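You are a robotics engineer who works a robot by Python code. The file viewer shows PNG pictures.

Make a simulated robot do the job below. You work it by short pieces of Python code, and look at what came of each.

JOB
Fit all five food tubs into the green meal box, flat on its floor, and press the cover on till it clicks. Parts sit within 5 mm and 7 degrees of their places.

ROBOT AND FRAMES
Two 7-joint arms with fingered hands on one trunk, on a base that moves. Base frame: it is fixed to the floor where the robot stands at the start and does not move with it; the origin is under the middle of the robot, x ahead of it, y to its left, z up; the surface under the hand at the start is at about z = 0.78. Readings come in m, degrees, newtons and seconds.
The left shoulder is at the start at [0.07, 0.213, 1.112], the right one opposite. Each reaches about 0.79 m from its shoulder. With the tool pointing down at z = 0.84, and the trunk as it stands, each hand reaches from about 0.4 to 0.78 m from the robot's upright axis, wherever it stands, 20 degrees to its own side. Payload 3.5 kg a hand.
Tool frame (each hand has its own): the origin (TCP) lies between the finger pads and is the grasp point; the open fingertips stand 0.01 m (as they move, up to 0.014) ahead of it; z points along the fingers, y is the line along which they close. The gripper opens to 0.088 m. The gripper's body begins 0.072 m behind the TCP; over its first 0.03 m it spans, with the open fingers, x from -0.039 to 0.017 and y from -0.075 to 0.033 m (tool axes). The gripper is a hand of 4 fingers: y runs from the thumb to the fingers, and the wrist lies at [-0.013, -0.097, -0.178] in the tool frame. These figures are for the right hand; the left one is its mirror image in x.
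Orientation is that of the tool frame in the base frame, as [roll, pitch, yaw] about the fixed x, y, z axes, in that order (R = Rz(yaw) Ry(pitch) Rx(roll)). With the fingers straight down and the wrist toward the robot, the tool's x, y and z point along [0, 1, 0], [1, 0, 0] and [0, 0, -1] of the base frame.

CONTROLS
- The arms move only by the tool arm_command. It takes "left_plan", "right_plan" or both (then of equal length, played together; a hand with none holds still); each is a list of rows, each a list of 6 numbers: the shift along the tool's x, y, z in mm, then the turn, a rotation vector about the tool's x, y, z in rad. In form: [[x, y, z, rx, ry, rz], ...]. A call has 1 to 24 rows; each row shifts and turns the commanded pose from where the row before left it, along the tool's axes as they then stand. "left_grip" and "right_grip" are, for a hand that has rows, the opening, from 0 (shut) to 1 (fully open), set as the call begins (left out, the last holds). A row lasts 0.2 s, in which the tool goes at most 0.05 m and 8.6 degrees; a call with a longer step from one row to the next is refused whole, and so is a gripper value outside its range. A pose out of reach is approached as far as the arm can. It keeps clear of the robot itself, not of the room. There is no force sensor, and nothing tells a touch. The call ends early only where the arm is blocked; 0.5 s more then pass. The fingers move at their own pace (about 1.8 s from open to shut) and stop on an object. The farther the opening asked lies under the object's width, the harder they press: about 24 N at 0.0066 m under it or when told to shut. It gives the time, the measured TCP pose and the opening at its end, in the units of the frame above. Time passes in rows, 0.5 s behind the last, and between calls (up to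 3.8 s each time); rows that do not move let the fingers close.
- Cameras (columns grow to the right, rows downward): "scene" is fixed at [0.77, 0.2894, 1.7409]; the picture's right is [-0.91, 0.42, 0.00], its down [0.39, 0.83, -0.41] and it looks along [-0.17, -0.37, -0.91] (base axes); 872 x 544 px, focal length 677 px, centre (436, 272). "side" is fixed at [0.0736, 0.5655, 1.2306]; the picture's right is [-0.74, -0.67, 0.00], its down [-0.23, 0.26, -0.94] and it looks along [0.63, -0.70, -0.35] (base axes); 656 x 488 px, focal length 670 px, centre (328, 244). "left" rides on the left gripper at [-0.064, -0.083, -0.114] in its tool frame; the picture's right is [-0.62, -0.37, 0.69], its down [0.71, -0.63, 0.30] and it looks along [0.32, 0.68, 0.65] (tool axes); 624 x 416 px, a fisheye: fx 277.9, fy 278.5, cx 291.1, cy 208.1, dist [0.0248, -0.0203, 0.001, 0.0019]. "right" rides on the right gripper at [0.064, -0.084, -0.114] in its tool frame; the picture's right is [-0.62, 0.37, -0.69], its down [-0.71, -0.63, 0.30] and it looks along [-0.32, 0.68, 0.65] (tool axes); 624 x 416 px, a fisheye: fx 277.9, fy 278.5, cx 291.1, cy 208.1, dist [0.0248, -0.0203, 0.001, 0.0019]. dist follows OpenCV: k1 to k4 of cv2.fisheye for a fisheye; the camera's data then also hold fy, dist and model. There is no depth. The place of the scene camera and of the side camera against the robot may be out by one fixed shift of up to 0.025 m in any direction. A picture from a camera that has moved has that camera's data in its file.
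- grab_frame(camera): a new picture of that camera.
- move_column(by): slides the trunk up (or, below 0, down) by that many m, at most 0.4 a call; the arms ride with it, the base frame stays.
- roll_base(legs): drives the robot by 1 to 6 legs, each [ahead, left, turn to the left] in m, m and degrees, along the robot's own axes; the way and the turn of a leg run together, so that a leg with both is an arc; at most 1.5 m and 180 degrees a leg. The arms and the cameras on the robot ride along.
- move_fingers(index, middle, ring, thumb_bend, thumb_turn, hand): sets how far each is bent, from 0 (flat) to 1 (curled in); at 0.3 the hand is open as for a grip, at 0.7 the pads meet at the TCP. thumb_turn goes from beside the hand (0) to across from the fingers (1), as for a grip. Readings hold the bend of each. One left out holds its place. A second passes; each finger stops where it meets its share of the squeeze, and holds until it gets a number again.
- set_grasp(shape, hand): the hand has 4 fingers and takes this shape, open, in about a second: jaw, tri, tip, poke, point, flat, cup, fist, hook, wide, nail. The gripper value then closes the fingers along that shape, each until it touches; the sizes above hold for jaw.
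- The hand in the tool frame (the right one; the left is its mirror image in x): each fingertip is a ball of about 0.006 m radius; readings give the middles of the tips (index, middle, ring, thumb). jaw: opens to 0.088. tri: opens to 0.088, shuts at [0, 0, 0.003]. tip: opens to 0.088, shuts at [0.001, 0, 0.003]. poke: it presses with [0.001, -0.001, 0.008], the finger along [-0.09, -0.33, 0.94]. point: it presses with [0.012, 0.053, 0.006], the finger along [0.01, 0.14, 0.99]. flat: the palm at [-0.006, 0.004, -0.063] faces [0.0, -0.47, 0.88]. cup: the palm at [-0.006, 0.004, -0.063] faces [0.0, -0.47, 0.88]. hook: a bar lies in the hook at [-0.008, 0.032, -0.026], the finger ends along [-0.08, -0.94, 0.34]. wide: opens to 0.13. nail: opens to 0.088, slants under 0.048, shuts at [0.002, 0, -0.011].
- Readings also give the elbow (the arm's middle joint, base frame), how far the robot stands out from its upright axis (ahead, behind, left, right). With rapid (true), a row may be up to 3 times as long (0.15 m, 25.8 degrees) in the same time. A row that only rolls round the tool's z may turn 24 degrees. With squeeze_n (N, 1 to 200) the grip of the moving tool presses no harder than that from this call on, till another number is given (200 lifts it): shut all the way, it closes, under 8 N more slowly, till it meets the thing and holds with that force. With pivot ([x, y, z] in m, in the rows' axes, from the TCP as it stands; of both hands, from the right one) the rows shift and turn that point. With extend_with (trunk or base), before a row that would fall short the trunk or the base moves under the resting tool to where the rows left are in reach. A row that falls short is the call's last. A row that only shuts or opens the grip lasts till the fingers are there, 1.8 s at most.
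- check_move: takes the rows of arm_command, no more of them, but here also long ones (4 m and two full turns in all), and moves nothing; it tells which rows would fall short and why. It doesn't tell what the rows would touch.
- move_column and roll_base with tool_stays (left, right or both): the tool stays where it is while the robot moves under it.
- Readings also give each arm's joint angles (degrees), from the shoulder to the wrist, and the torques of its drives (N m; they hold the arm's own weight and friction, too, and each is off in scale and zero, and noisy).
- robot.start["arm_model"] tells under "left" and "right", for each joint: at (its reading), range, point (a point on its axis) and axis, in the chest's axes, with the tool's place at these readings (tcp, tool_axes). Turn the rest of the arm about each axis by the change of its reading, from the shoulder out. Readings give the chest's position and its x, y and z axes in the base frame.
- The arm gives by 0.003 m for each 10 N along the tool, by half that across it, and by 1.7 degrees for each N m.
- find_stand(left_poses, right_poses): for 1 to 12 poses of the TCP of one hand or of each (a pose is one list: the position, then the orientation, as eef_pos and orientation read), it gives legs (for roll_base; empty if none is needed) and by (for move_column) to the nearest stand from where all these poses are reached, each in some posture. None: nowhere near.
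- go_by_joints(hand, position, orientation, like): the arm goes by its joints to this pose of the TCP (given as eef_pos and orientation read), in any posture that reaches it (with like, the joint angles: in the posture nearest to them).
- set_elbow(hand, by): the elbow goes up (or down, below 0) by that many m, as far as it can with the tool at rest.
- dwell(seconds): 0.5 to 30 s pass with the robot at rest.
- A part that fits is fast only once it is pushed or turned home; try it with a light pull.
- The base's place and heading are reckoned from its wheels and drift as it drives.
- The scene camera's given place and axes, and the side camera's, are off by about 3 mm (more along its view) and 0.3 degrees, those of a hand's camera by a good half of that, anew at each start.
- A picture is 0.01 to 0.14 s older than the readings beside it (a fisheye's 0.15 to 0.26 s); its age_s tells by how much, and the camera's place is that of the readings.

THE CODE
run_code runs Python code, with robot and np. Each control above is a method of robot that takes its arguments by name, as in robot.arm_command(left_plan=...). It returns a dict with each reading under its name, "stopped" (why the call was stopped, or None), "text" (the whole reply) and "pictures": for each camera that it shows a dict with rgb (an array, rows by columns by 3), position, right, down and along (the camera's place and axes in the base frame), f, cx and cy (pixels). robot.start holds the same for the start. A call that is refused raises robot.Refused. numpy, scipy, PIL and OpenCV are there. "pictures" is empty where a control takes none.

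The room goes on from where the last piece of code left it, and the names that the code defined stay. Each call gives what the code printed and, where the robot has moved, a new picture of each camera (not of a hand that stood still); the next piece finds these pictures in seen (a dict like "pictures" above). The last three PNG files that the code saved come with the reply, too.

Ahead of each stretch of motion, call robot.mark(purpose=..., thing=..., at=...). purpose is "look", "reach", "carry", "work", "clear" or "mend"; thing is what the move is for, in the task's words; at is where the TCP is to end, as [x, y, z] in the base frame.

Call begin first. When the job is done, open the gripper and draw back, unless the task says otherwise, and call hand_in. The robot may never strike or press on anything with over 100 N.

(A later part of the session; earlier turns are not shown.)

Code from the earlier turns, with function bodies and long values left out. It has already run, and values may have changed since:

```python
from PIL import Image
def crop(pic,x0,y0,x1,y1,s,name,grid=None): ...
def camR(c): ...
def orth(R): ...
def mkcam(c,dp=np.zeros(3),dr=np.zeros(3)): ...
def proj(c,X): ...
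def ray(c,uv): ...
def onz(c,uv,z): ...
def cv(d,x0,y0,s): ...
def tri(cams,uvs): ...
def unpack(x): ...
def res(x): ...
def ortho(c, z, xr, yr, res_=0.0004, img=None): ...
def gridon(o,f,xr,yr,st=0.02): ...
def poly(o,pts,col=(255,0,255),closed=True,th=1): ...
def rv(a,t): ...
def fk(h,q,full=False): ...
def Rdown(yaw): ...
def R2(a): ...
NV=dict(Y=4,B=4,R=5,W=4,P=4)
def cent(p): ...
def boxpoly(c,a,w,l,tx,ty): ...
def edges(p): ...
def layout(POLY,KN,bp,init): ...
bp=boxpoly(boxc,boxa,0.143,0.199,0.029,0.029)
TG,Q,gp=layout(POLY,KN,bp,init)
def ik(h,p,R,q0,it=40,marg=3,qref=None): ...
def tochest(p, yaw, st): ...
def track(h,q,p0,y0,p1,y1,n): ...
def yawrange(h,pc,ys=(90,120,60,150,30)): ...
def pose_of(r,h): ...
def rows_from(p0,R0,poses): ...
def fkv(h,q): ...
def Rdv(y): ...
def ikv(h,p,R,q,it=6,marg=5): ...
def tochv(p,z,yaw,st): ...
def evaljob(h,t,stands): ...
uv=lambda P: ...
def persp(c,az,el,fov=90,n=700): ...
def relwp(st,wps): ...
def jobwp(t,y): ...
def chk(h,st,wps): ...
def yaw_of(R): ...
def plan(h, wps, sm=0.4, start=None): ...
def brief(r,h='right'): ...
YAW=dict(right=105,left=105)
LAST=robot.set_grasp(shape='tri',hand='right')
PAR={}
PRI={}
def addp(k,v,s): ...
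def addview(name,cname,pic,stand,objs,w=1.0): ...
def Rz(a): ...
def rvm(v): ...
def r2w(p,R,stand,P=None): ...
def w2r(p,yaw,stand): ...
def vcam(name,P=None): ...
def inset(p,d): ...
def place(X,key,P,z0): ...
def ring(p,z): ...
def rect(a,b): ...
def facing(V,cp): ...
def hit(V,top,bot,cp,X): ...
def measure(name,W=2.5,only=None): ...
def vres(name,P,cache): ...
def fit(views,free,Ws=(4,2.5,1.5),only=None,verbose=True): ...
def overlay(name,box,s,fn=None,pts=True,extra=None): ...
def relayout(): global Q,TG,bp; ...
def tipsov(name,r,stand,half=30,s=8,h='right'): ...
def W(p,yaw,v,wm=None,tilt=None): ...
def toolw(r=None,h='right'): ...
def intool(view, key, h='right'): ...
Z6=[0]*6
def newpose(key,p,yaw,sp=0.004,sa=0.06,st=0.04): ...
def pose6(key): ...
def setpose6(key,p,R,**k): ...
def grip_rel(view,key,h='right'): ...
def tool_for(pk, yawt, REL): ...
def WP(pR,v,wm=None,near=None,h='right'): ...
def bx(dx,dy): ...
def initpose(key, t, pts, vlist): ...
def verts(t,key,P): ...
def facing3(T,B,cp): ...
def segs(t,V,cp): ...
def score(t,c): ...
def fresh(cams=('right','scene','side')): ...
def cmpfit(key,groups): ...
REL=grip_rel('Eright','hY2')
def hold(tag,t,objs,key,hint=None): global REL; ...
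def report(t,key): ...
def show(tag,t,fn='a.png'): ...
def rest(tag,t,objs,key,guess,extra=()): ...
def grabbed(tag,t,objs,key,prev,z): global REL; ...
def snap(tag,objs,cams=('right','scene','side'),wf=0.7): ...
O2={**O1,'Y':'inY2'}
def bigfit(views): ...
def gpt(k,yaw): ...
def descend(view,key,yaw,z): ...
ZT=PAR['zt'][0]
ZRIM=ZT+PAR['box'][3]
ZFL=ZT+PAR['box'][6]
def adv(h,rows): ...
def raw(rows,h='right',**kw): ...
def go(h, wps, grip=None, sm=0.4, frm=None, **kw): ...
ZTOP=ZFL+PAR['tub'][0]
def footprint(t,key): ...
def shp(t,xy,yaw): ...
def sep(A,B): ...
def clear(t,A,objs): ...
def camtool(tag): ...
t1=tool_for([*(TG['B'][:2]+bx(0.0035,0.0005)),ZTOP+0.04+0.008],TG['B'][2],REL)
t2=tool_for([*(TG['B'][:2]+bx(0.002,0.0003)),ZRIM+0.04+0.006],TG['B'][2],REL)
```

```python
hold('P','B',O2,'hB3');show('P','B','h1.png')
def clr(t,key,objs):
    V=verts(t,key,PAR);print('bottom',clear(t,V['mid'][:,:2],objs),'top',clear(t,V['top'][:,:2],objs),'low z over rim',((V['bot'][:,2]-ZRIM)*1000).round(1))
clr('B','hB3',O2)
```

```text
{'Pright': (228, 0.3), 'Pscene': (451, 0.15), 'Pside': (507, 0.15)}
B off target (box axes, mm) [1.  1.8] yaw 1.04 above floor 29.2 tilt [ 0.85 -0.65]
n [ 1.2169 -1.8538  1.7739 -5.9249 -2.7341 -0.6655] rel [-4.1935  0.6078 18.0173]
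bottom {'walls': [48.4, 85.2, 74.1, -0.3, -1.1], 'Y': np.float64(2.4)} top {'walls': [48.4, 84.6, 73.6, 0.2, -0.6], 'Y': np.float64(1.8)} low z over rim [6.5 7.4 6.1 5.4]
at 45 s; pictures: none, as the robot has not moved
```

View /workdir/runs/start0/h1.png

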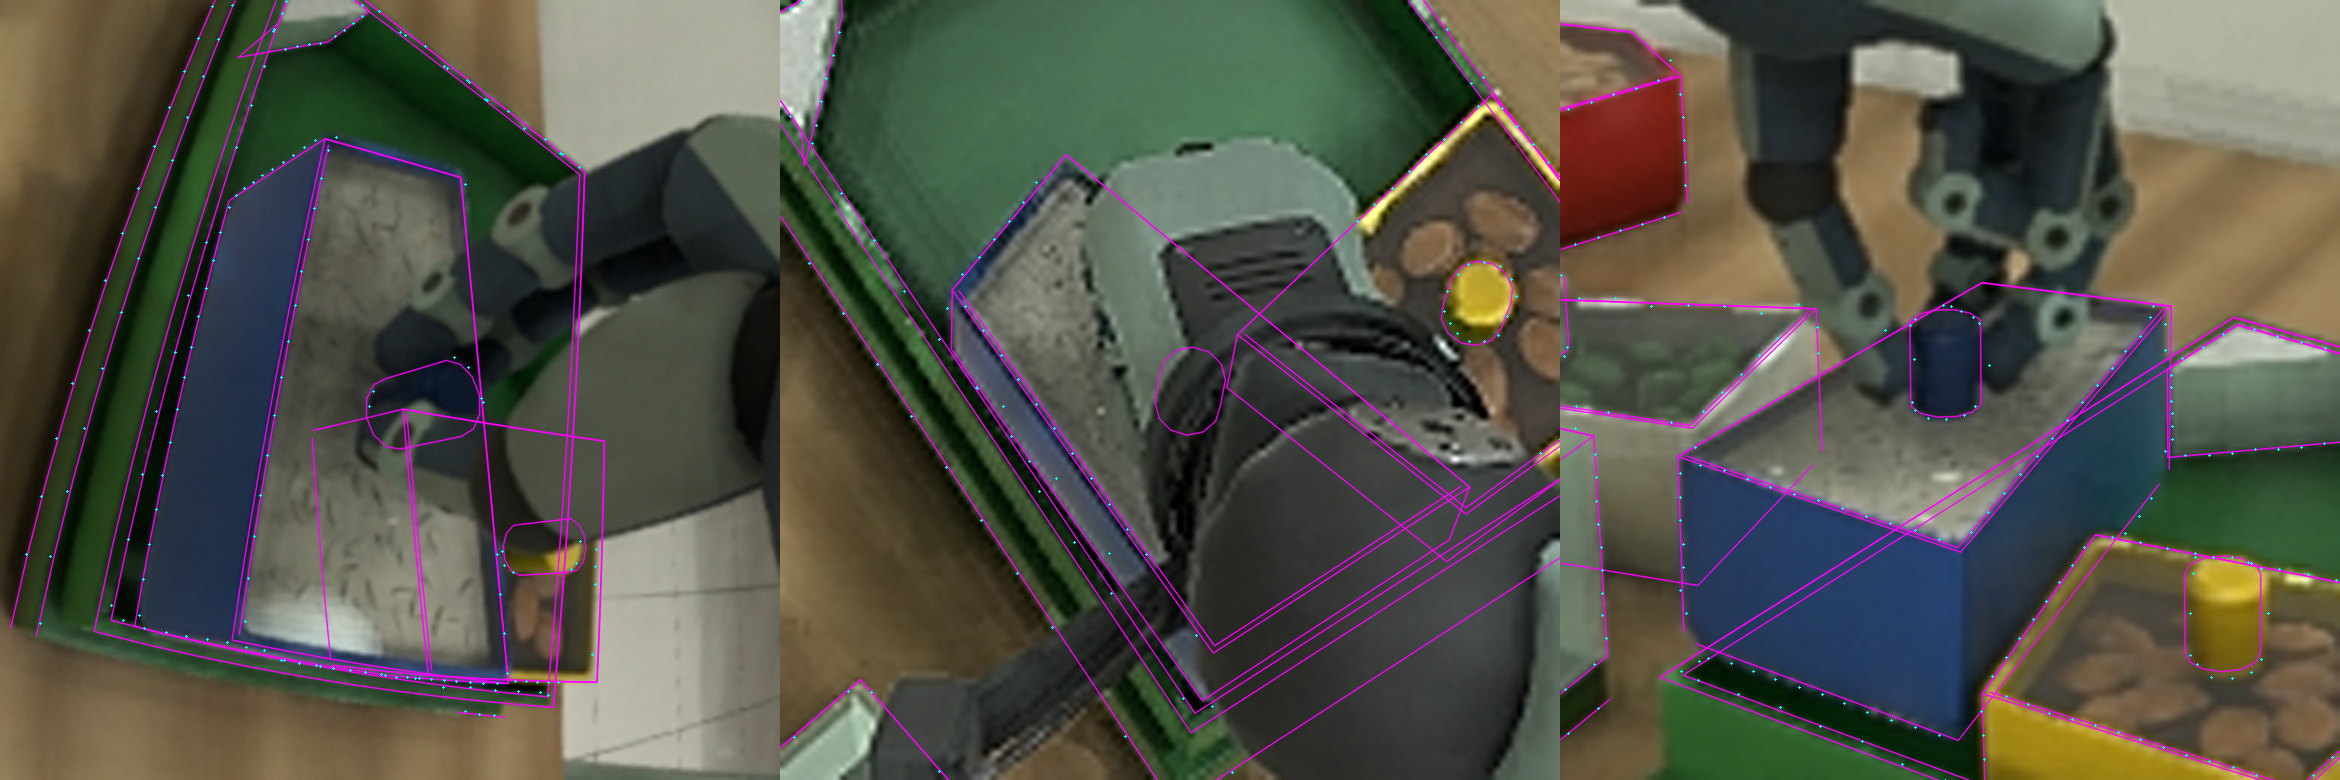

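```python
t1=tool_for([*(TG['B'][:2]+bx(-0.0001,0.0002)),ZRIM+0.04+0.002],TG['B'][2],REL)
t2=tool_for([*(TG['B'][:2]+bx(-0.0001,0.0002)),ZRIM+0.04-0.006],TG['B'][2],REL)
t3=tool_for([*(TG['B'][:2]+bx(0.0003,0.0006)),ZFL+0.04-0.002],TG['B'][2],REL)
r=go('right',[WP(t1,0.014,10),WP(t2,0.02),WP(t3,0.03)],sm=0.25,frm=camtool('P'))
```

```text
t 47.3 stopped None pos [0.59, 0.0634, 0.8575] [178.5, 1.8, -15.7] w 0.0091 
 tips [[0.007, 0.007, 0.0021], [-0.0071, 0.0103, 0.0036], [-0.0209, -0.0035, -0.0538], [0.0003, -0.0088, 0.0013]] 
 q [108.9, -6.3, 5.3, 60.1, 69.0, -56.5, 70.9] tau [15.76, 0.56, 0.01, -2.99, 0.23, -0.03, 0.02] elbow [0.3961, 0.1404, 1.1788] chest [0.0074, 0.2195, 1.1124]
 meas-cmd [-1.1  0.8  2.6  0.1 -0.3 -0.1]
at 47 s; pictures: scene, right, side
```

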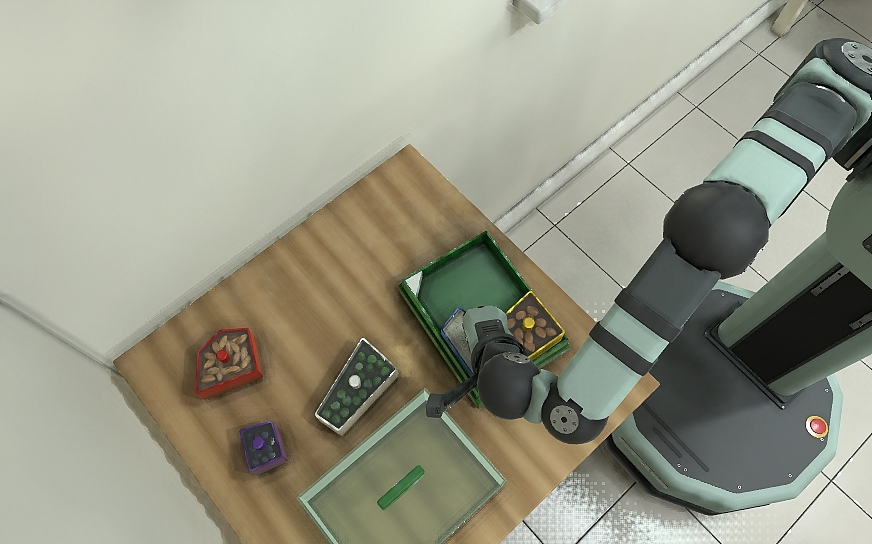

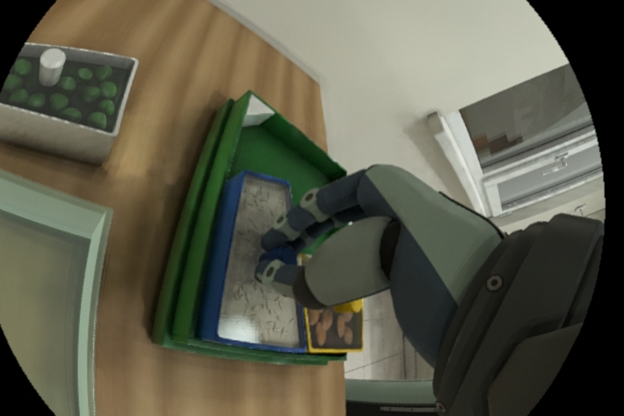

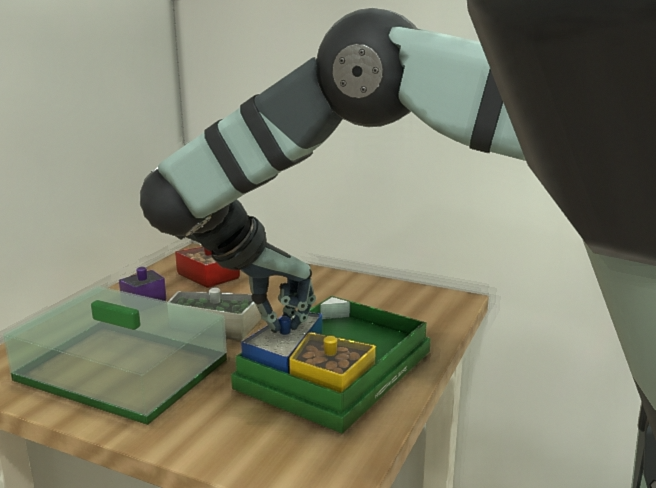

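```python
hold('Q','B',O2,'hB4');show('Q','B','h1.png');clr('B','hB4',O2)
```

```text
{'Qright': (220, 0.29), 'Qscene': (454, 0.14), 'Qside': (456, 0.15)}
B off target (box axes, mm) [-0.1 -0. ] yaw 1.11 above floor -0.7 tilt [-1.06  0.01]
n [ 1.4316 -1.9877  0.1677 -1.1981 -3.0373 -0.3424] rel [-4.2153  3.2835 15.3093]
bottom {'walls': [47.4, 82.1, 72.4, 2.7, 0.5], 'Y': np.float64(0.0)} top {'walls': [47.8, 82.8, 72.5, 2.0, 0.4], 'Y': np.float64(0.3)} low z over rim [-24.2 -24.4 -22.6 -22.3]
at 47 s; pictures: none, as the robot has not moved
```

```python
p,R=toolw()
robot.mark(purpose='clear',thing='blue food tub',at=[*map(float,p[:2]),0.9])
r=raw([[0,0,1.5,0,0,0],Z6,Z6],right_grip=0.38)
g=gpt(PAR['poW0'],58)
robot.mark(purpose='reach',thing='white food tub',at=[*map(float,g),0.832])
r=go('right',[W([*p[:2],0.895],-15,0.08),W([p[0]+0.025,p[1]-0.005,0.915],-5,0.12),W([*g,0.90],58,0.14),W([*g,0.862],58,0.06)],frm='cmd')
```

```text
t 48.4 stopped None pos [0.5892, 0.0614, 0.8555] [178.5, 1.7, -15.7] w 0.0226 
 tips [[0.0071, 0.0165, 0.0028], [-0.0064, 0.0195, 0.0033], [-0.0209, -0.0036, -0.0542], [0.0002, -0.0145, 0.0014]] 
 q [108.9, -6.0, 5.6, 60.3, 68.9, -56.0, 71.1] tau [15.44, 0.41, 0.39, -2.84, 0.1, -0.05, -0.08] elbow [0.3955, 0.1369, 1.18] chest [0.0076, 0.2196, 1.1123]
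 meas-cmd [-1.8 -1.1  2.1  0.  -0.4 -0.1]
t 52.6 stopped None pos [0.7574, 0.03, 0.8612] [-179.9, 0.0, 57.9] w 0.0308 
 tips [[0.0071, 0.0222, 0.0034], [-0.0077, 0.0226, 0.003], [-0.0218, -0.0065, -0.0459], [0.0, -0.0239, 0.0031]] 
 q [109.7, 7.1, -2.6, 54.6, 24.3, -22.7, 23.5] tau [18.31, -1.15, -0.59, -4.7, 0.46, 0.39, 0.06] elbow [0.4114, 0.0681, 1.1832] chest [0.0085, 0.2187, 1.1125]
 meas-cmd [-2.1  0.1 -0.8  0.1  0.1  0. ]
at 53 s; pictures: scene, right, side
```

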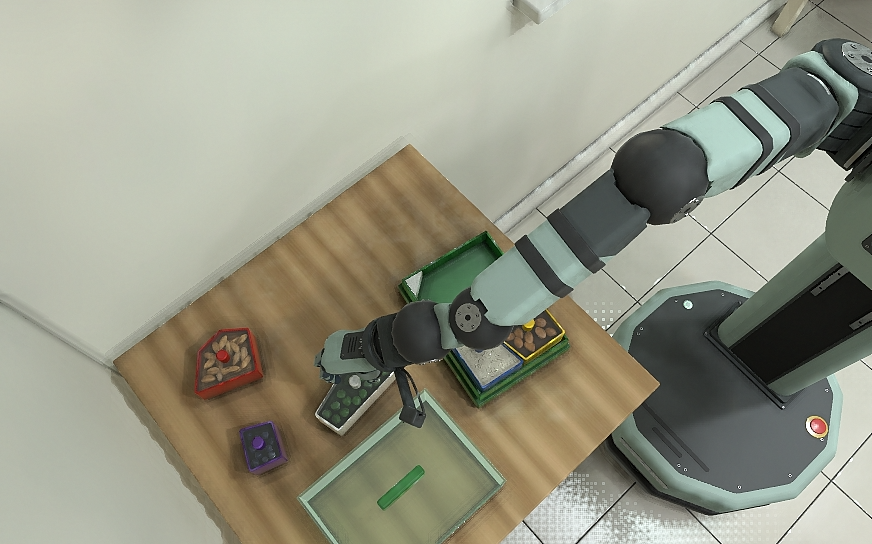

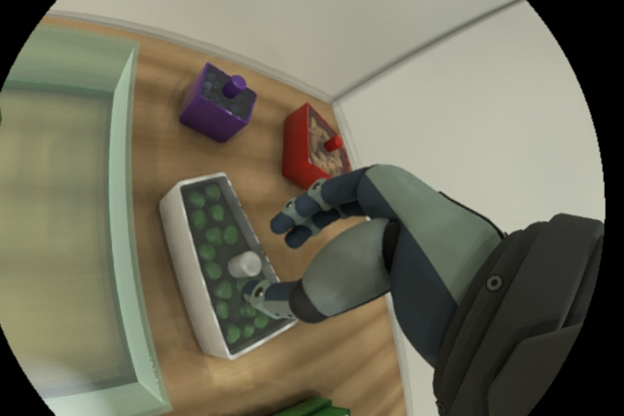

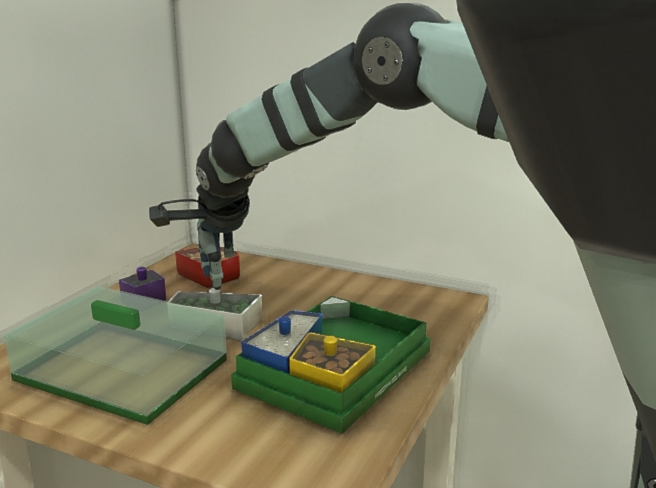

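```python
addp('inY3',PAR['inY2'],[0.003,0.003,0.05]);addp('box2',PAR['box0'],[0.002,0.002,0.01])
O3={**O2,'Y':'inY3','G':'box2'}
rest('R','B',O3,'inB1',PAR['hB4'][:3],['inY3','box2']);O3['B']='inB1';report('Y','inY3');print('box',(PAR['box2']-PAR['box0'])*1000)
pt,Rt=intool('Rright',0);print('tool by camera',pt,'by reading',toolw()[0],'knob in tool',Rt.T@(verts('W','poW0',PAR)['kt'].mean(0)-pt))
clr('B','inB1',O3);clr('Y','inY3',O3)
for d in((0.015,0.0),(0.01,0.001),(0,0),(-0.001,-0.001)): print(d,clear('W',shp('W',TG['W'][:2]+bx(*d),TG['W'][2]),O3))
overlay('Rscene',(390,220,580,420),5,'a.png');overlay('Rright',(120,130,360,400),3,'b.png');
```

```text
{'Rright': (249, 0.36), 'Rscene': (425, 0.14), 'Rside': (479, 0.15)}
B off target (box axes, mm) [-0.7  1.3] yaw 1.12
n [ 2.2589 -0.2796  1.3029 -1.4    -3.9285  2.6725]
Y off target (box axes, mm) [ 0.1 -1.7] yaw 2.32
box [0.3807 0.0294 0.8521]
tool by camera [0.7608 0.0303 0.8628] by reading [0.7579 0.0307 0.8612] knob in tool [-0.0013  0.0004  0.0246]
bottom {'walls': [49.2, 84.2, 71.9, 0.6, 0.9], 'Y': np.float64(0.8)} top {'walls': [49.2, 84.2, 71.9, 0.6, 0.9], 'Y': np.float64(0.8)} low z over rim [-22.8 -22.8 -22.8 -22.8]
bottom {'walls': [113.3, 117.7, 0.5, 2.1, 55.6], 'B': np.float64(0.8)} top {'walls': [113.3, 117.7, 0.5, 2.1, 55.6], 'B': np.float64(0.8)} low z over rim [-22.8 -22.8 -22.8 -22.8]
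(0.015, 0.0) {'walls': [21.3, 1.5, 16.5, 75.2, 58.4], 'Y': np.float64(1.7), 'B': np.float64(34.0)}
(0.01, 0.001) {'walls': [25.5, 2.5, 11.5, 74.2, 63.4], 'Y': np.float64(-0.2), 'B': np.float64(38.6)}
(0, 0) {'walls': [31.9, 1.5, 1.5, 75.2, 73.4], 'Y': np.float64(-1.1), 'B': np.float64(48.5)}
(-0.001, -0.001) {'walls': [31.8, 0.5, 0.5, 76.2, 74.4], 'Y': np.float64(-0.3), 'B': np.float64(49.7)}
at 53 s; pictures: a.png, b.png
```

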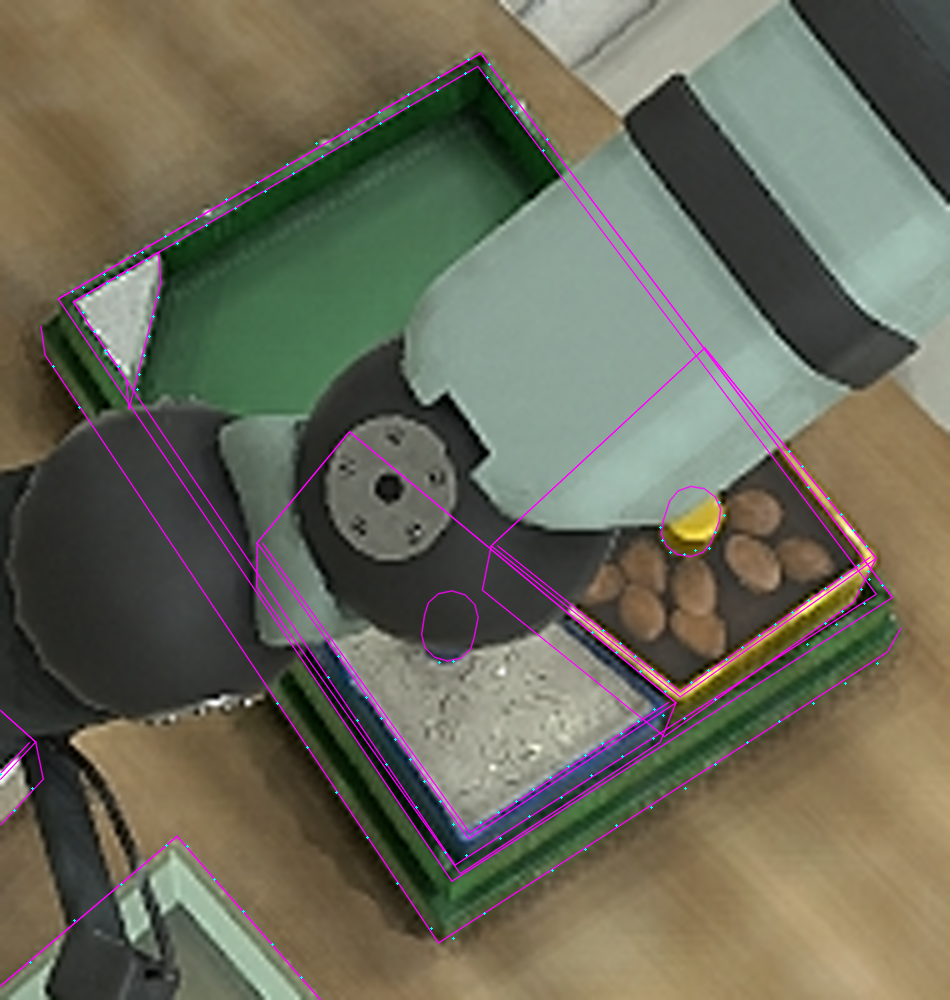

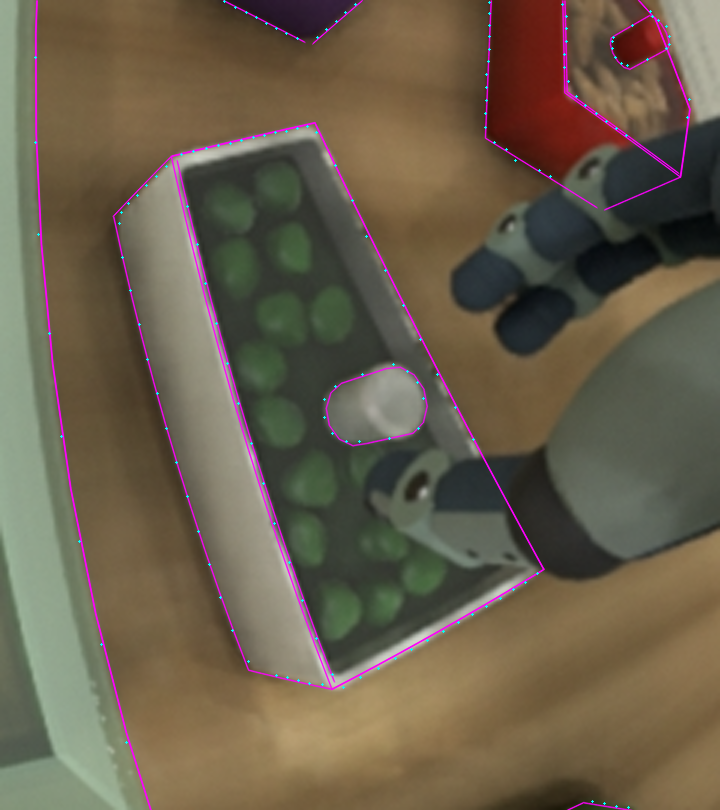

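```python
def descend(tag,t,key,relz=0.0118):
    pt,Rt=camtool(tag);y=YAW['right'];g=gpt(PAR[key],y);z=PAR['zt'][0]+0.04+relz
    return go('right',[W([*g,z+0.014],y,0.05),W([*g,z],y,0.04)],sm=0.3,frm=(pt,Rt))
r=descend('R','W','poW0')
r=raw([Z6,Z6,Z6],right_grip=0.05,squeeze_n=13)
```

```text
t 53.9 stopped None pos [0.7583, 0.0315, 0.8319] [-180.0, 0.0, 57.9] w 0.0308 
 tips [[0.0071, 0.0222, 0.0034], [-0.0077, 0.0226, 0.003], [-0.0218, -0.0065, -0.0459], [0.0, -0.0239, 0.0031]] 
 q [105.5, 7.2, -2.3, 52.4, 23.8, -20.9, 24.5] tau [16.23, -0.2, -0.3, -4.3, 0.17, 0.18, -0.01] elbow [0.4184, 0.0656, 1.1632] chest [0.0084, 0.2187, 1.1125]
 meas-cmd [-0.3  1.4  1.6 -0.  -0.1  0.4]
t 55.0 stopped None pos [0.7584, 0.0312, 0.8317] [179.9, -0.2, 58.0] w 0.0102 
 tips [[0.0081, 0.0102, 0.0027], [-0.008, 0.0092, 0.0021], [-0.0209, -0.0057, -0.0491], [-0.0002, -0.01, 0.0017]] 
 q [105.4, 7.2, -2.3, 52.3, 23.8, -20.8, 24.5] tau [16.61, -0.72, -0.33, -3.7, 0.22, 0.05, -0.02] elbow [0.4184, 0.0656, 1.1632] chest [0.0082, 0.2188, 1.1125]
 meas-cmd [-0.2  1.1  1.4  0.1 -0.3  0.5]
at 55 s; pictures: scene, right, side
```

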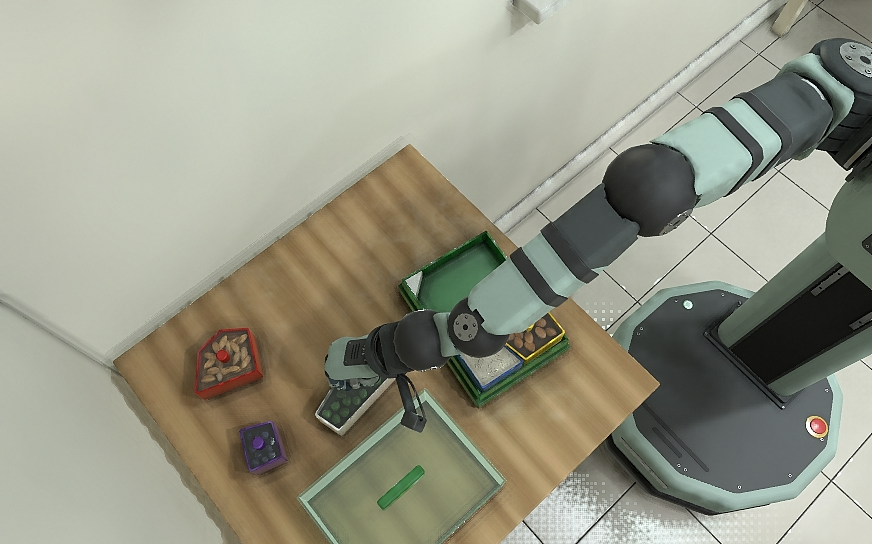

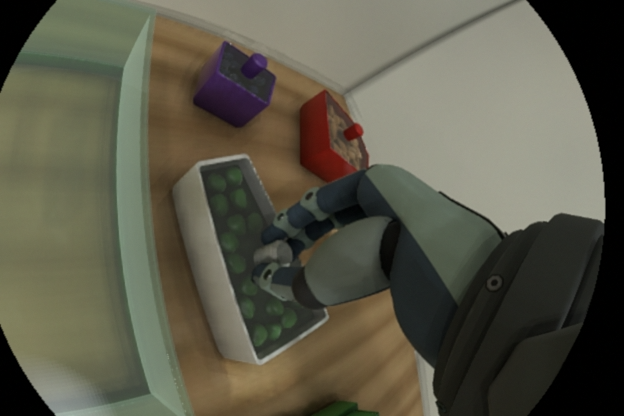

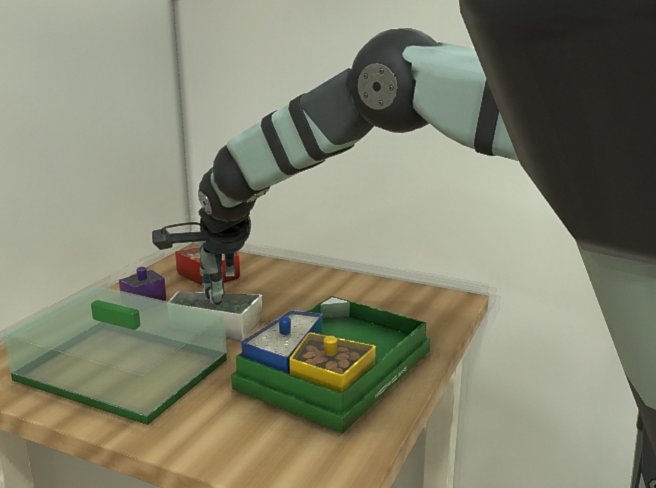

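```python
O3['G']='box0'
grabbed('S','W',O3,'hW1','poW0',ZT);print(PAR['hW1'],PAR['poW0'])
Image.fromarray(np.hstack([crop(seen['right'],220,190,340,310,5,None),tipsov('Sside',LAST,'standA',30,10)])).save('b.png')
```

```text
{'Sright': (246, 0.31), 'Sscene': (411, 0.14), 'Sside': (460, 0.15)}
W off target (box axes, mm) [252.4  39.4] yaw -75.1 above floor -23.7 tilt [-0.66  0.57]
n [ 0.2472  0.3634  0.6594 -0.7464 -2.0926  0.4912] rel [-2.1838  2.0302 13.133 ]
[ 0.76    0.0293 -0.0109  0.7794 -0.0116  0.0099] [ 0.7605  0.029  -0.    ]
at 55 s; pictures: b.png
```

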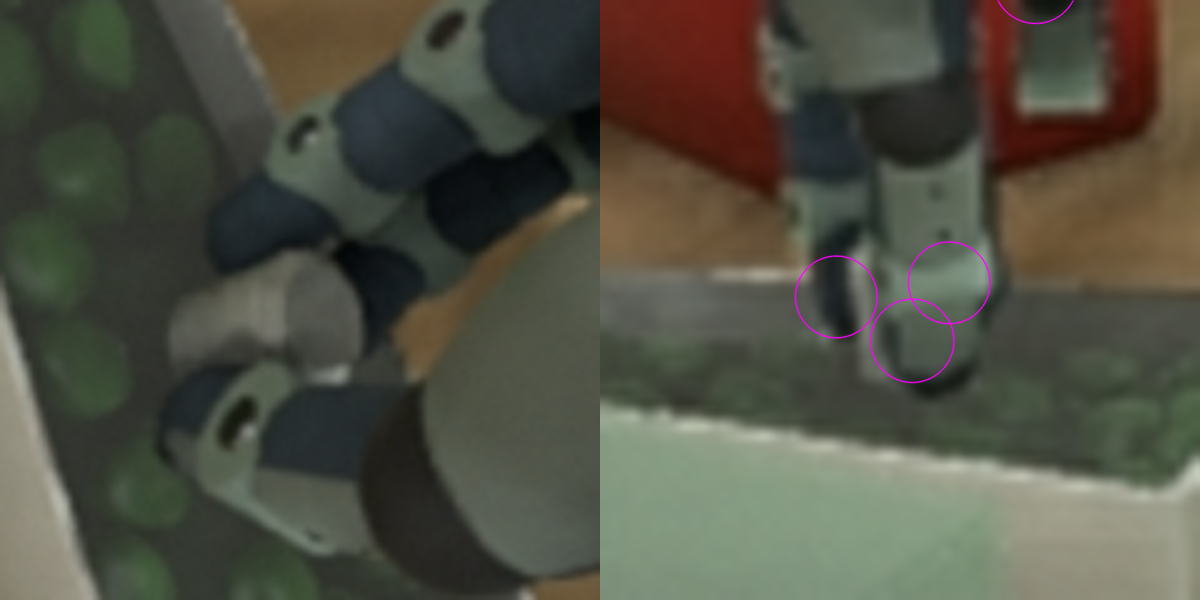

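```python
tg=tool_for([*(TG['W'][:2]+bx(0.028,0.001)),ZTOP+0.04+0.006],TG['W'][2],REL);print(tg[0],yaw_of(tg[1]))
p,R=toolw()
robot.mark(purpose='carry',thing='white food tub',at=[*map(float,TG['W'][:2]),0.856])
r=go('right',[W(p+[0,-0.002,0.035],58,0.07),W(p+[-0.015,-0.02,0.092],64,0.13),WP((tg[0]+[0,0,0.02],tg[1]),0.13,36,near=130),WP(tg,0.05,near=130)],frm='cmd')
```

```text
[ 0.5399 -0.0389  0.9039] 133.27782888705596
t 59.8 stopped None pos [0.5396, -0.0399, 0.9045] [179.4, -1.2, 133.0] w 0.0088 
 tips [[0.0066, 0.0107, 0.0042], [-0.008, 0.0092, 0.0021], [-0.0212, -0.0042, -0.0548], [-0.0002, -0.01, 0.0017]] 
 q [152.5, 33.3, -31.8, 110.5, -27.4, -15.3, -62.2] tau [9.32, -8.16, 1.68, -3.09, -0.93, 0.08, 0.04] elbow [0.2984, -0.1071, 1.3104] chest [0.0078, 0.219, 1.1103]
 meas-cmd [ 0.3 -0.9  0.6  0.2 -0.1 -0.1]
at 60 s; pictures: scene, right, side
```

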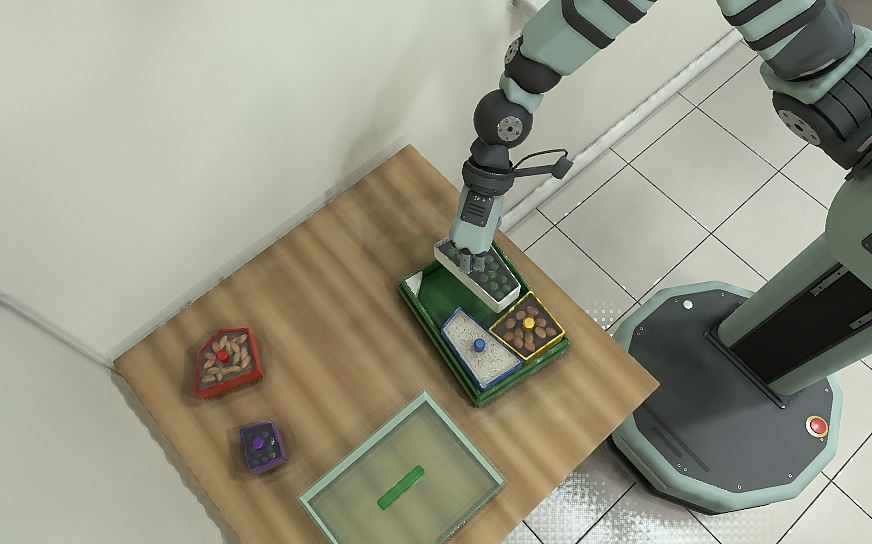

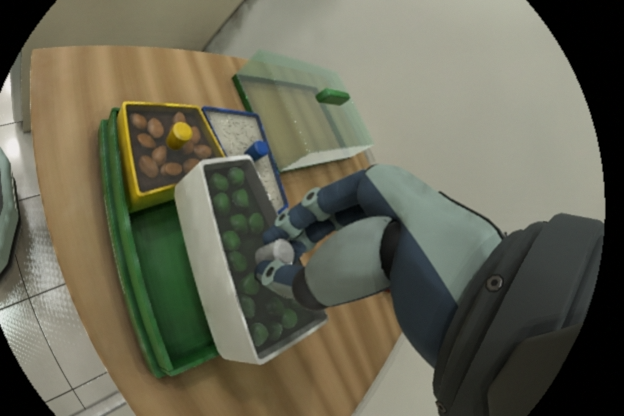

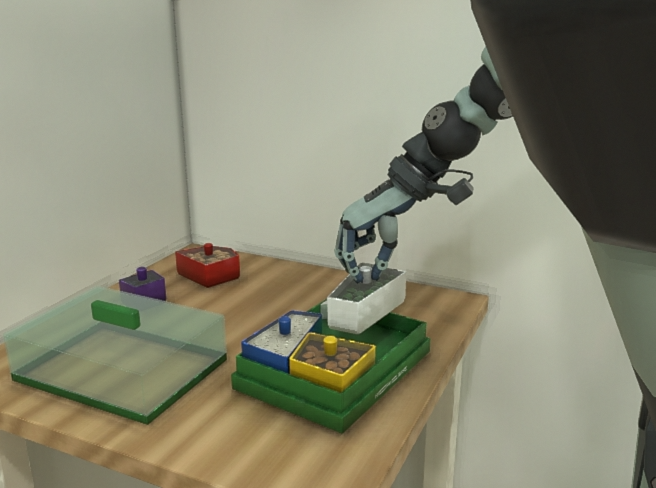

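```python
hold('T','W',O3,'hW2');clr('W','hW2',O3)
fit(['Tright','Tscene','Tside'],['inY3','inB1','n_Tright','hW2'],Ws=(2,1.5));report('Y','inY3');report('B','inB1');report('W','hW2');show('T','W','h1.png')
```

```text
{'Tright': (281, 0.4), 'Tscene': (491, 0.16), 'Tside': (493, 0.16)}
W off target (box axes, mm) [25.  -0.4] yaw -1.15 above floor 47.3 tilt [0.05 2.41]
n [-1.2118 -0.362  -0.1237 -0.0325  2.1901  0.3319] rel [-1.478   0.4609 13.7418]
bottom {'walls': [15.4, 0.6, 24.3, 75.6, 51.1], 'Y': np.float64(3.1), 'B': np.float64(24.6)} top {'walls': [14.1, 0.3, 26.0, 75.9, 49.5], 'Y': np.float64(3.7), 'B': np.float64(23.1)} low z over rim [22.6 25.4 26.  24.5]
{'Tright': (277, 0.33), 'Tscene': (489, 0.16), 'Tside': (494, 0.17)}
Y off target (box axes, mm) [ 0.6 -1.5] yaw 2.24
B off target (box axes, mm) [-0.2  0.8] yaw 1.1
W off target (box axes, mm) [25.1 -0.4] yaw -1.14 above floor 47.3 tilt [0.04 2.47]
at 60 s; pictures: none, as the robot has not moved
```

```python
t1=tool_for([*(TG['W'][:2]+bx(0.028,0.0016)),ZTOP+0.04-0.002],TG['W'][2],REL)
t2=tool_for([*(TG['W'][:2]+bx(0.028,0.0016)),ZRIM+0.04-0.006],TG['W'][2],REL)
t3=tool_for([*(TG['W'][:2]+bx(0.018,0.0003)),ZFL+0.04+0.006],TG['W'][2],REL)
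r=go('right',[WP(t1,0.025,10),WP(t2,0.035),WP(t3,0.03)],sm=0.3,frm=camtool('T'))
```

```text
t 61.9 stopped None pos [0.5303, -0.038, 0.8625] [177.9, 0.4, 134.3] w 0.0094 
 tips [[0.0079, 0.0088, 0.003], [-0.008, 0.0092, 0.0021], [-0.0212, -0.0042, -0.0548], [-0.0012, -0.0089, 0.0023]] 
 q [146.5, 37.3, -30.9, 111.7, -29.6, -8.6, -69.2] tau [9.78, -7.3, 1.73, -2.15, -1.17, 0.13, 0.01] elbow [0.3138, -0.1182, 1.2833] chest [0.0079, 0.2188, 1.1103]
 meas-cmd [-1.3  1.4  0.   0.1  0.1 -0. ]
at 62 s; pictures: scene, right, side
```

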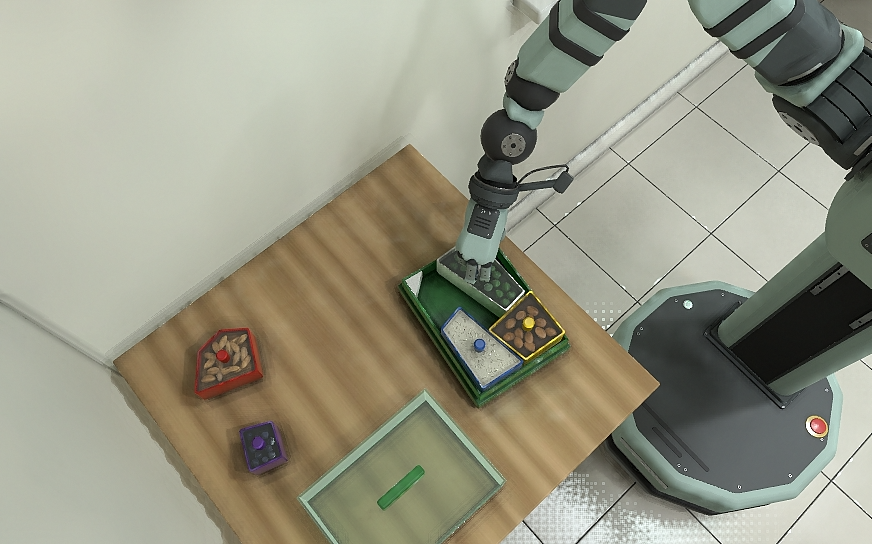

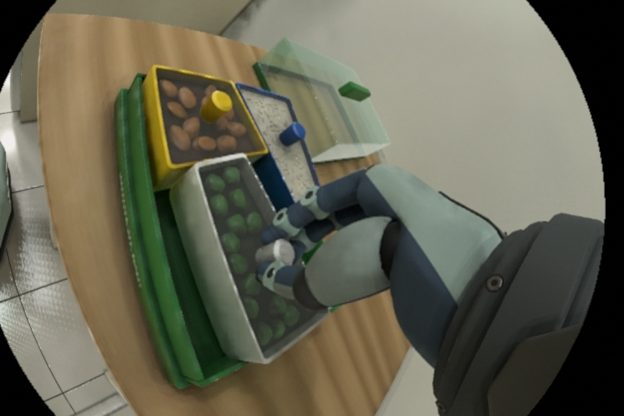

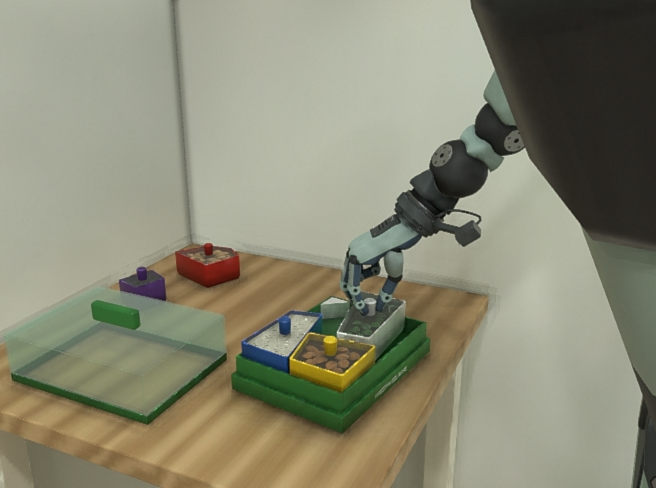

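```python
hold('U','W',O3,'hW3');clr('W','hW3',O3);show('U','W','h1.png')
```

```text
{'Uright': (272, 0.32), 'Uscene': (466, 0.18), 'Uside': (481, 0.18)}
W off target (box axes, mm) [18.8  1.3] yaw 4.46 above floor 7.5 tilt [ 0.32 -0.64]
n [-0.8761  0.1901  0.1468  2.8848 -1.5904  0.5649] rel [-4.0625  0.2366 12.3555]
bottom {'walls': [18.8, 1.2, 16.0, 73.1, 50.1], 'Y': np.float64(0.5), 'B': np.float64(32.5)} top {'walls': [19.0, 1.1, 15.5, 73.2, 50.5], 'Y': np.float64(0.6), 'B': np.float64(33.0)} low z over rim [-15.  -15.8 -15.4 -15. ]
at 62 s; pictures: none, as the robot has not moved
```

```python
t1=tool_for([*(TG['W'][:2]+bx(0.012,0.0)),ZFL+0.04+0.006],TG['W'][2]+0.5,REL)
t2=tool_for([*(TG['W'][:2]+bx(-0.0015,-0.0007)),ZFL+0.04+0.004],TG['W'][2],REL)
r=go('right',[WP(t1,0.02,10),WP(t2,0.02)],sm=0.3,frm=camtool('U'))
```

```text
t 63.7 stopped None pos [0.5107, -0.044, 0.8589] [178.2, 0.2, 130.0] w 0.0083 
 tips [[0.0082, 0.0101, 0.003], [-0.008, 0.0092, 0.0021], [-0.0212, -0.0042, -0.0548], [-0.0012, -0.0089, 0.0023]] 
 q [149.0, 37.2, -34.1, 117.0, -29.1, -4.0, -69.0] tau [8.74, -7.27, 1.02, -1.58, -1.05, 0.05, -0.01] elbow [0.3073, -0.1192, 1.2912] chest [0.0078, 0.219, 1.1103]
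 meas-cmd [-1.3 -0.3 -0.1  0.4 -0.2  0.1]
at 64 s; pictures: scene, right, side
```

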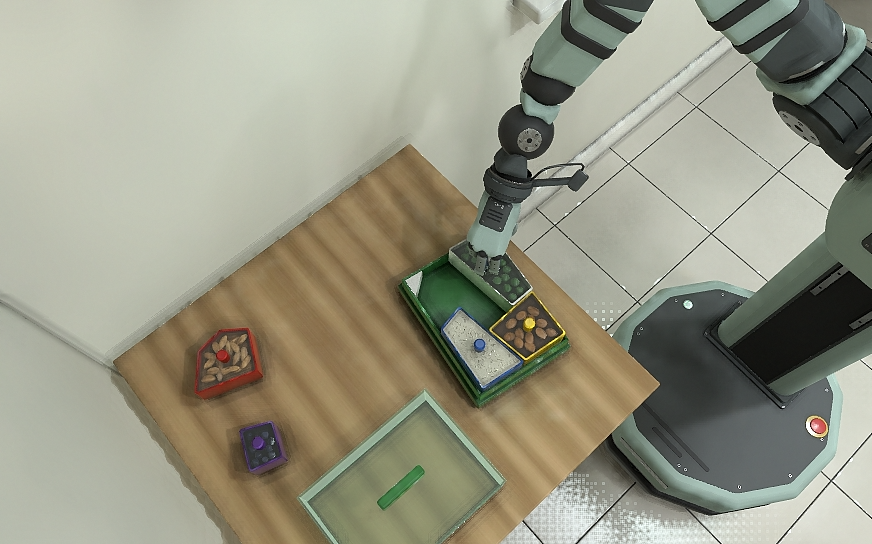

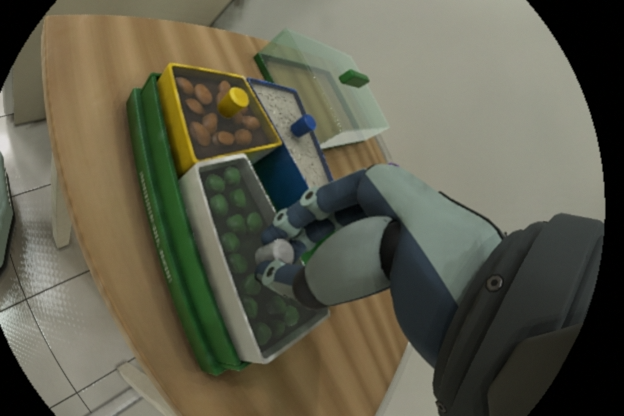

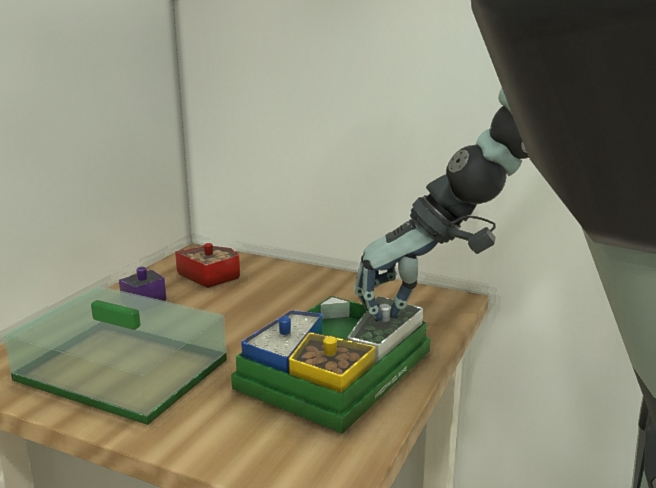

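```python
def nb(tag,keys):
    # refit neighbours and box in the pictures of this tag
    for k in keys: PRI[k]=PAR[k].copy()
    fit([tag+c for c in('right','scene','side')],list(keys)+['n_%sright'%tag],Ws=(2.5,1.5),verbose=False)
    for k in keys:
        if k[:3]=='box': print(k,((PAR[k]-PAR['box0'])*1000).round(1))
        else: report(k[2] if k[:2]=='in' else k[1],k)
addp('inY4',PAR['inY3'],[0.003,0.003,0.05]);addp('inB2',PAR['inB1'],[0.003,0.003,0.05]);addp('box3',PAR['box0'],[0.002,0.002,0.01]);O4={**O3,'Y':'inY4','B':'inB2','G':'box3'}
hold('V','W',O4,'hW4');nb('V',['inY4','inB2','box3','hW4']);clr('W','hW4',O4);show('V','W','h1.png')
```

```text
{'Vright': (282, 0.37), 'Vscene': (460, 0.19), 'Vside': (477, 0.19)}
W off target (box axes, mm) [-1.6 -1.3] yaw -0.78 above floor 3.5 tilt [-0.48 -1.09]
n [-0.1916 -0.1992  0.0763  0.247   0.5709  1.0177] rel [-2.5207  0.9697 12.3905]
Y off target (box axes, mm) [ 0.1 -0.7] yaw 1.63
B off target (box axes, mm) [-0.4  0.8] yaw 0.96
box3 [ 0.  -0.   0.1]
W off target (box axes, mm) [-1.7 -1. ] yaw -0.71 above floor 3.3 tilt [-0.3 -1.1]
bottom {'walls': [31.8, -0.3, 0.2, 76.7, 75.1], 'Y': np.float64(1.3), 'B': np.float64(49.1)} top {'walls': [32.5, 0.0, -0.5, 76.4, 75.9], 'Y': np.float64(0.9), 'B': np.float64(49.7)} low z over rim [-18.3 -19.5 -20.4 -19.8]
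at 64 s; pictures: none, as the robot has not moved
```

```python
p,R=camtool('V')
r=go('right',[WP((p+[*bx(0.0005,0.0005),-0.007],R),0.02)],sm=0.25,frm=(p,R))
robot.mark(purpose='clear',thing='white food tub',at=[*map(float,p[:2]),0.93])
r=raw([[0,0,0,0,0,0]],right_grip=0.38)
r=go('right',[W([*p[:2],0.89],130,0.08),W([p[0]+0.03,p[1]-0.03,0.935],118,0.12)],frm='cmd')
pl=robot.grab_frame(camera='left')['pictures']['left'];cl=mkcam(pl)
print('counter edge',uv(onz(cl,[(300,230),(360,330),(420,410)],0.9)))
print('mug foot',uv(onz(cl,[(228,400)],0.9)),'kettle foot',uv(onz(cl,[(255,330),(235,335),(275,260)],0.9)),'cam',uv(cl['p']))
Image.fromarray(persp(cl,55,-35,100)).save('a.png')
```

```text
t 64.7 stopped None pos [0.5122, -0.0429, 0.8565] [178.2, 0.1, 130.2] w 0.0083 
 tips [[0.0068, 0.0104, 0.0032], [-0.008, 0.0092, 0.0021], [-0.0212, -0.0042, -0.0548], [-0.0009, -0.0101, 0.0018]] 
 q [148.0, 37.5, -33.3, 116.5, -29.1, -3.6, -69.0] tau [5.72, -6.43, 1.1, -1.31, -0.2, 0.01, -0.03] elbow [0.309, -0.1206, 1.289] chest [0.0067, 0.219, 1.1108]
 meas-cmd [-0.2  0.3  4.5  0.5 -0.1  0.3]
t 66.4 stopped None pos [0.5145, -0.0418, 0.855] [178.2, 0.2, 130.2] w 0.0363 
 tips [[0.0067, 0.0229, 0.0047], [-0.0074, 0.0223, 0.0031], [-0.0206, -0.0063, -0.047], [0.0013, -0.0265, 0.0017]] 
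 q [147.9, 37.4, -33.2, 116.4, -29.1, -3.5, -68.8] tau [5.77, -6.53, -0.99, -0.26, 0.82, -0.4, -0.05] elbow [0.3121, -0.1185, 1.2885] chest [0.007, 0.2191, 1.1121]
 meas-cmd [ 2.1  1.4  3.   0.4 -0.2  0.3]
t 68.3 stopped None pos [0.54, -0.0742, 0.9345] [179.9, -0.3, 117.9] w 0.0336 
 tips [[0.0067, 0.0229, 0.0047], [-0.0074, 0.0223, 0.0031], [-0.0206, -0.0063, -0.047], [0.0002, -0.0236, 0.0024]] 
 q [159.2, 29.2, -37.3, 113.7, -23.7, -10.9, -51.0] tau [8.33, -8.01, 0.9, -2.97, -0.67, 0.26, -0.04] elbow [0.2734, -0.0957, 1.337] chest [0.0075, 0.2183, 1.1095]
 meas-cmd [-0.1 -0.5 -0.5  0.3  0.1  0. ]
counter edge [[0.7764 0.5093]
 [0.5932 0.5112]
 [0.4705 0.5006]]
mug foot [[0.6237 0.8203]] kettle foot [[0.7012 0.6792]
 [0.7226 0.7342]
 [0.7738 0.5776]] cam [[0.5018 0.3594]]
at 68 s; pictures: scene, right, side, a.png
```

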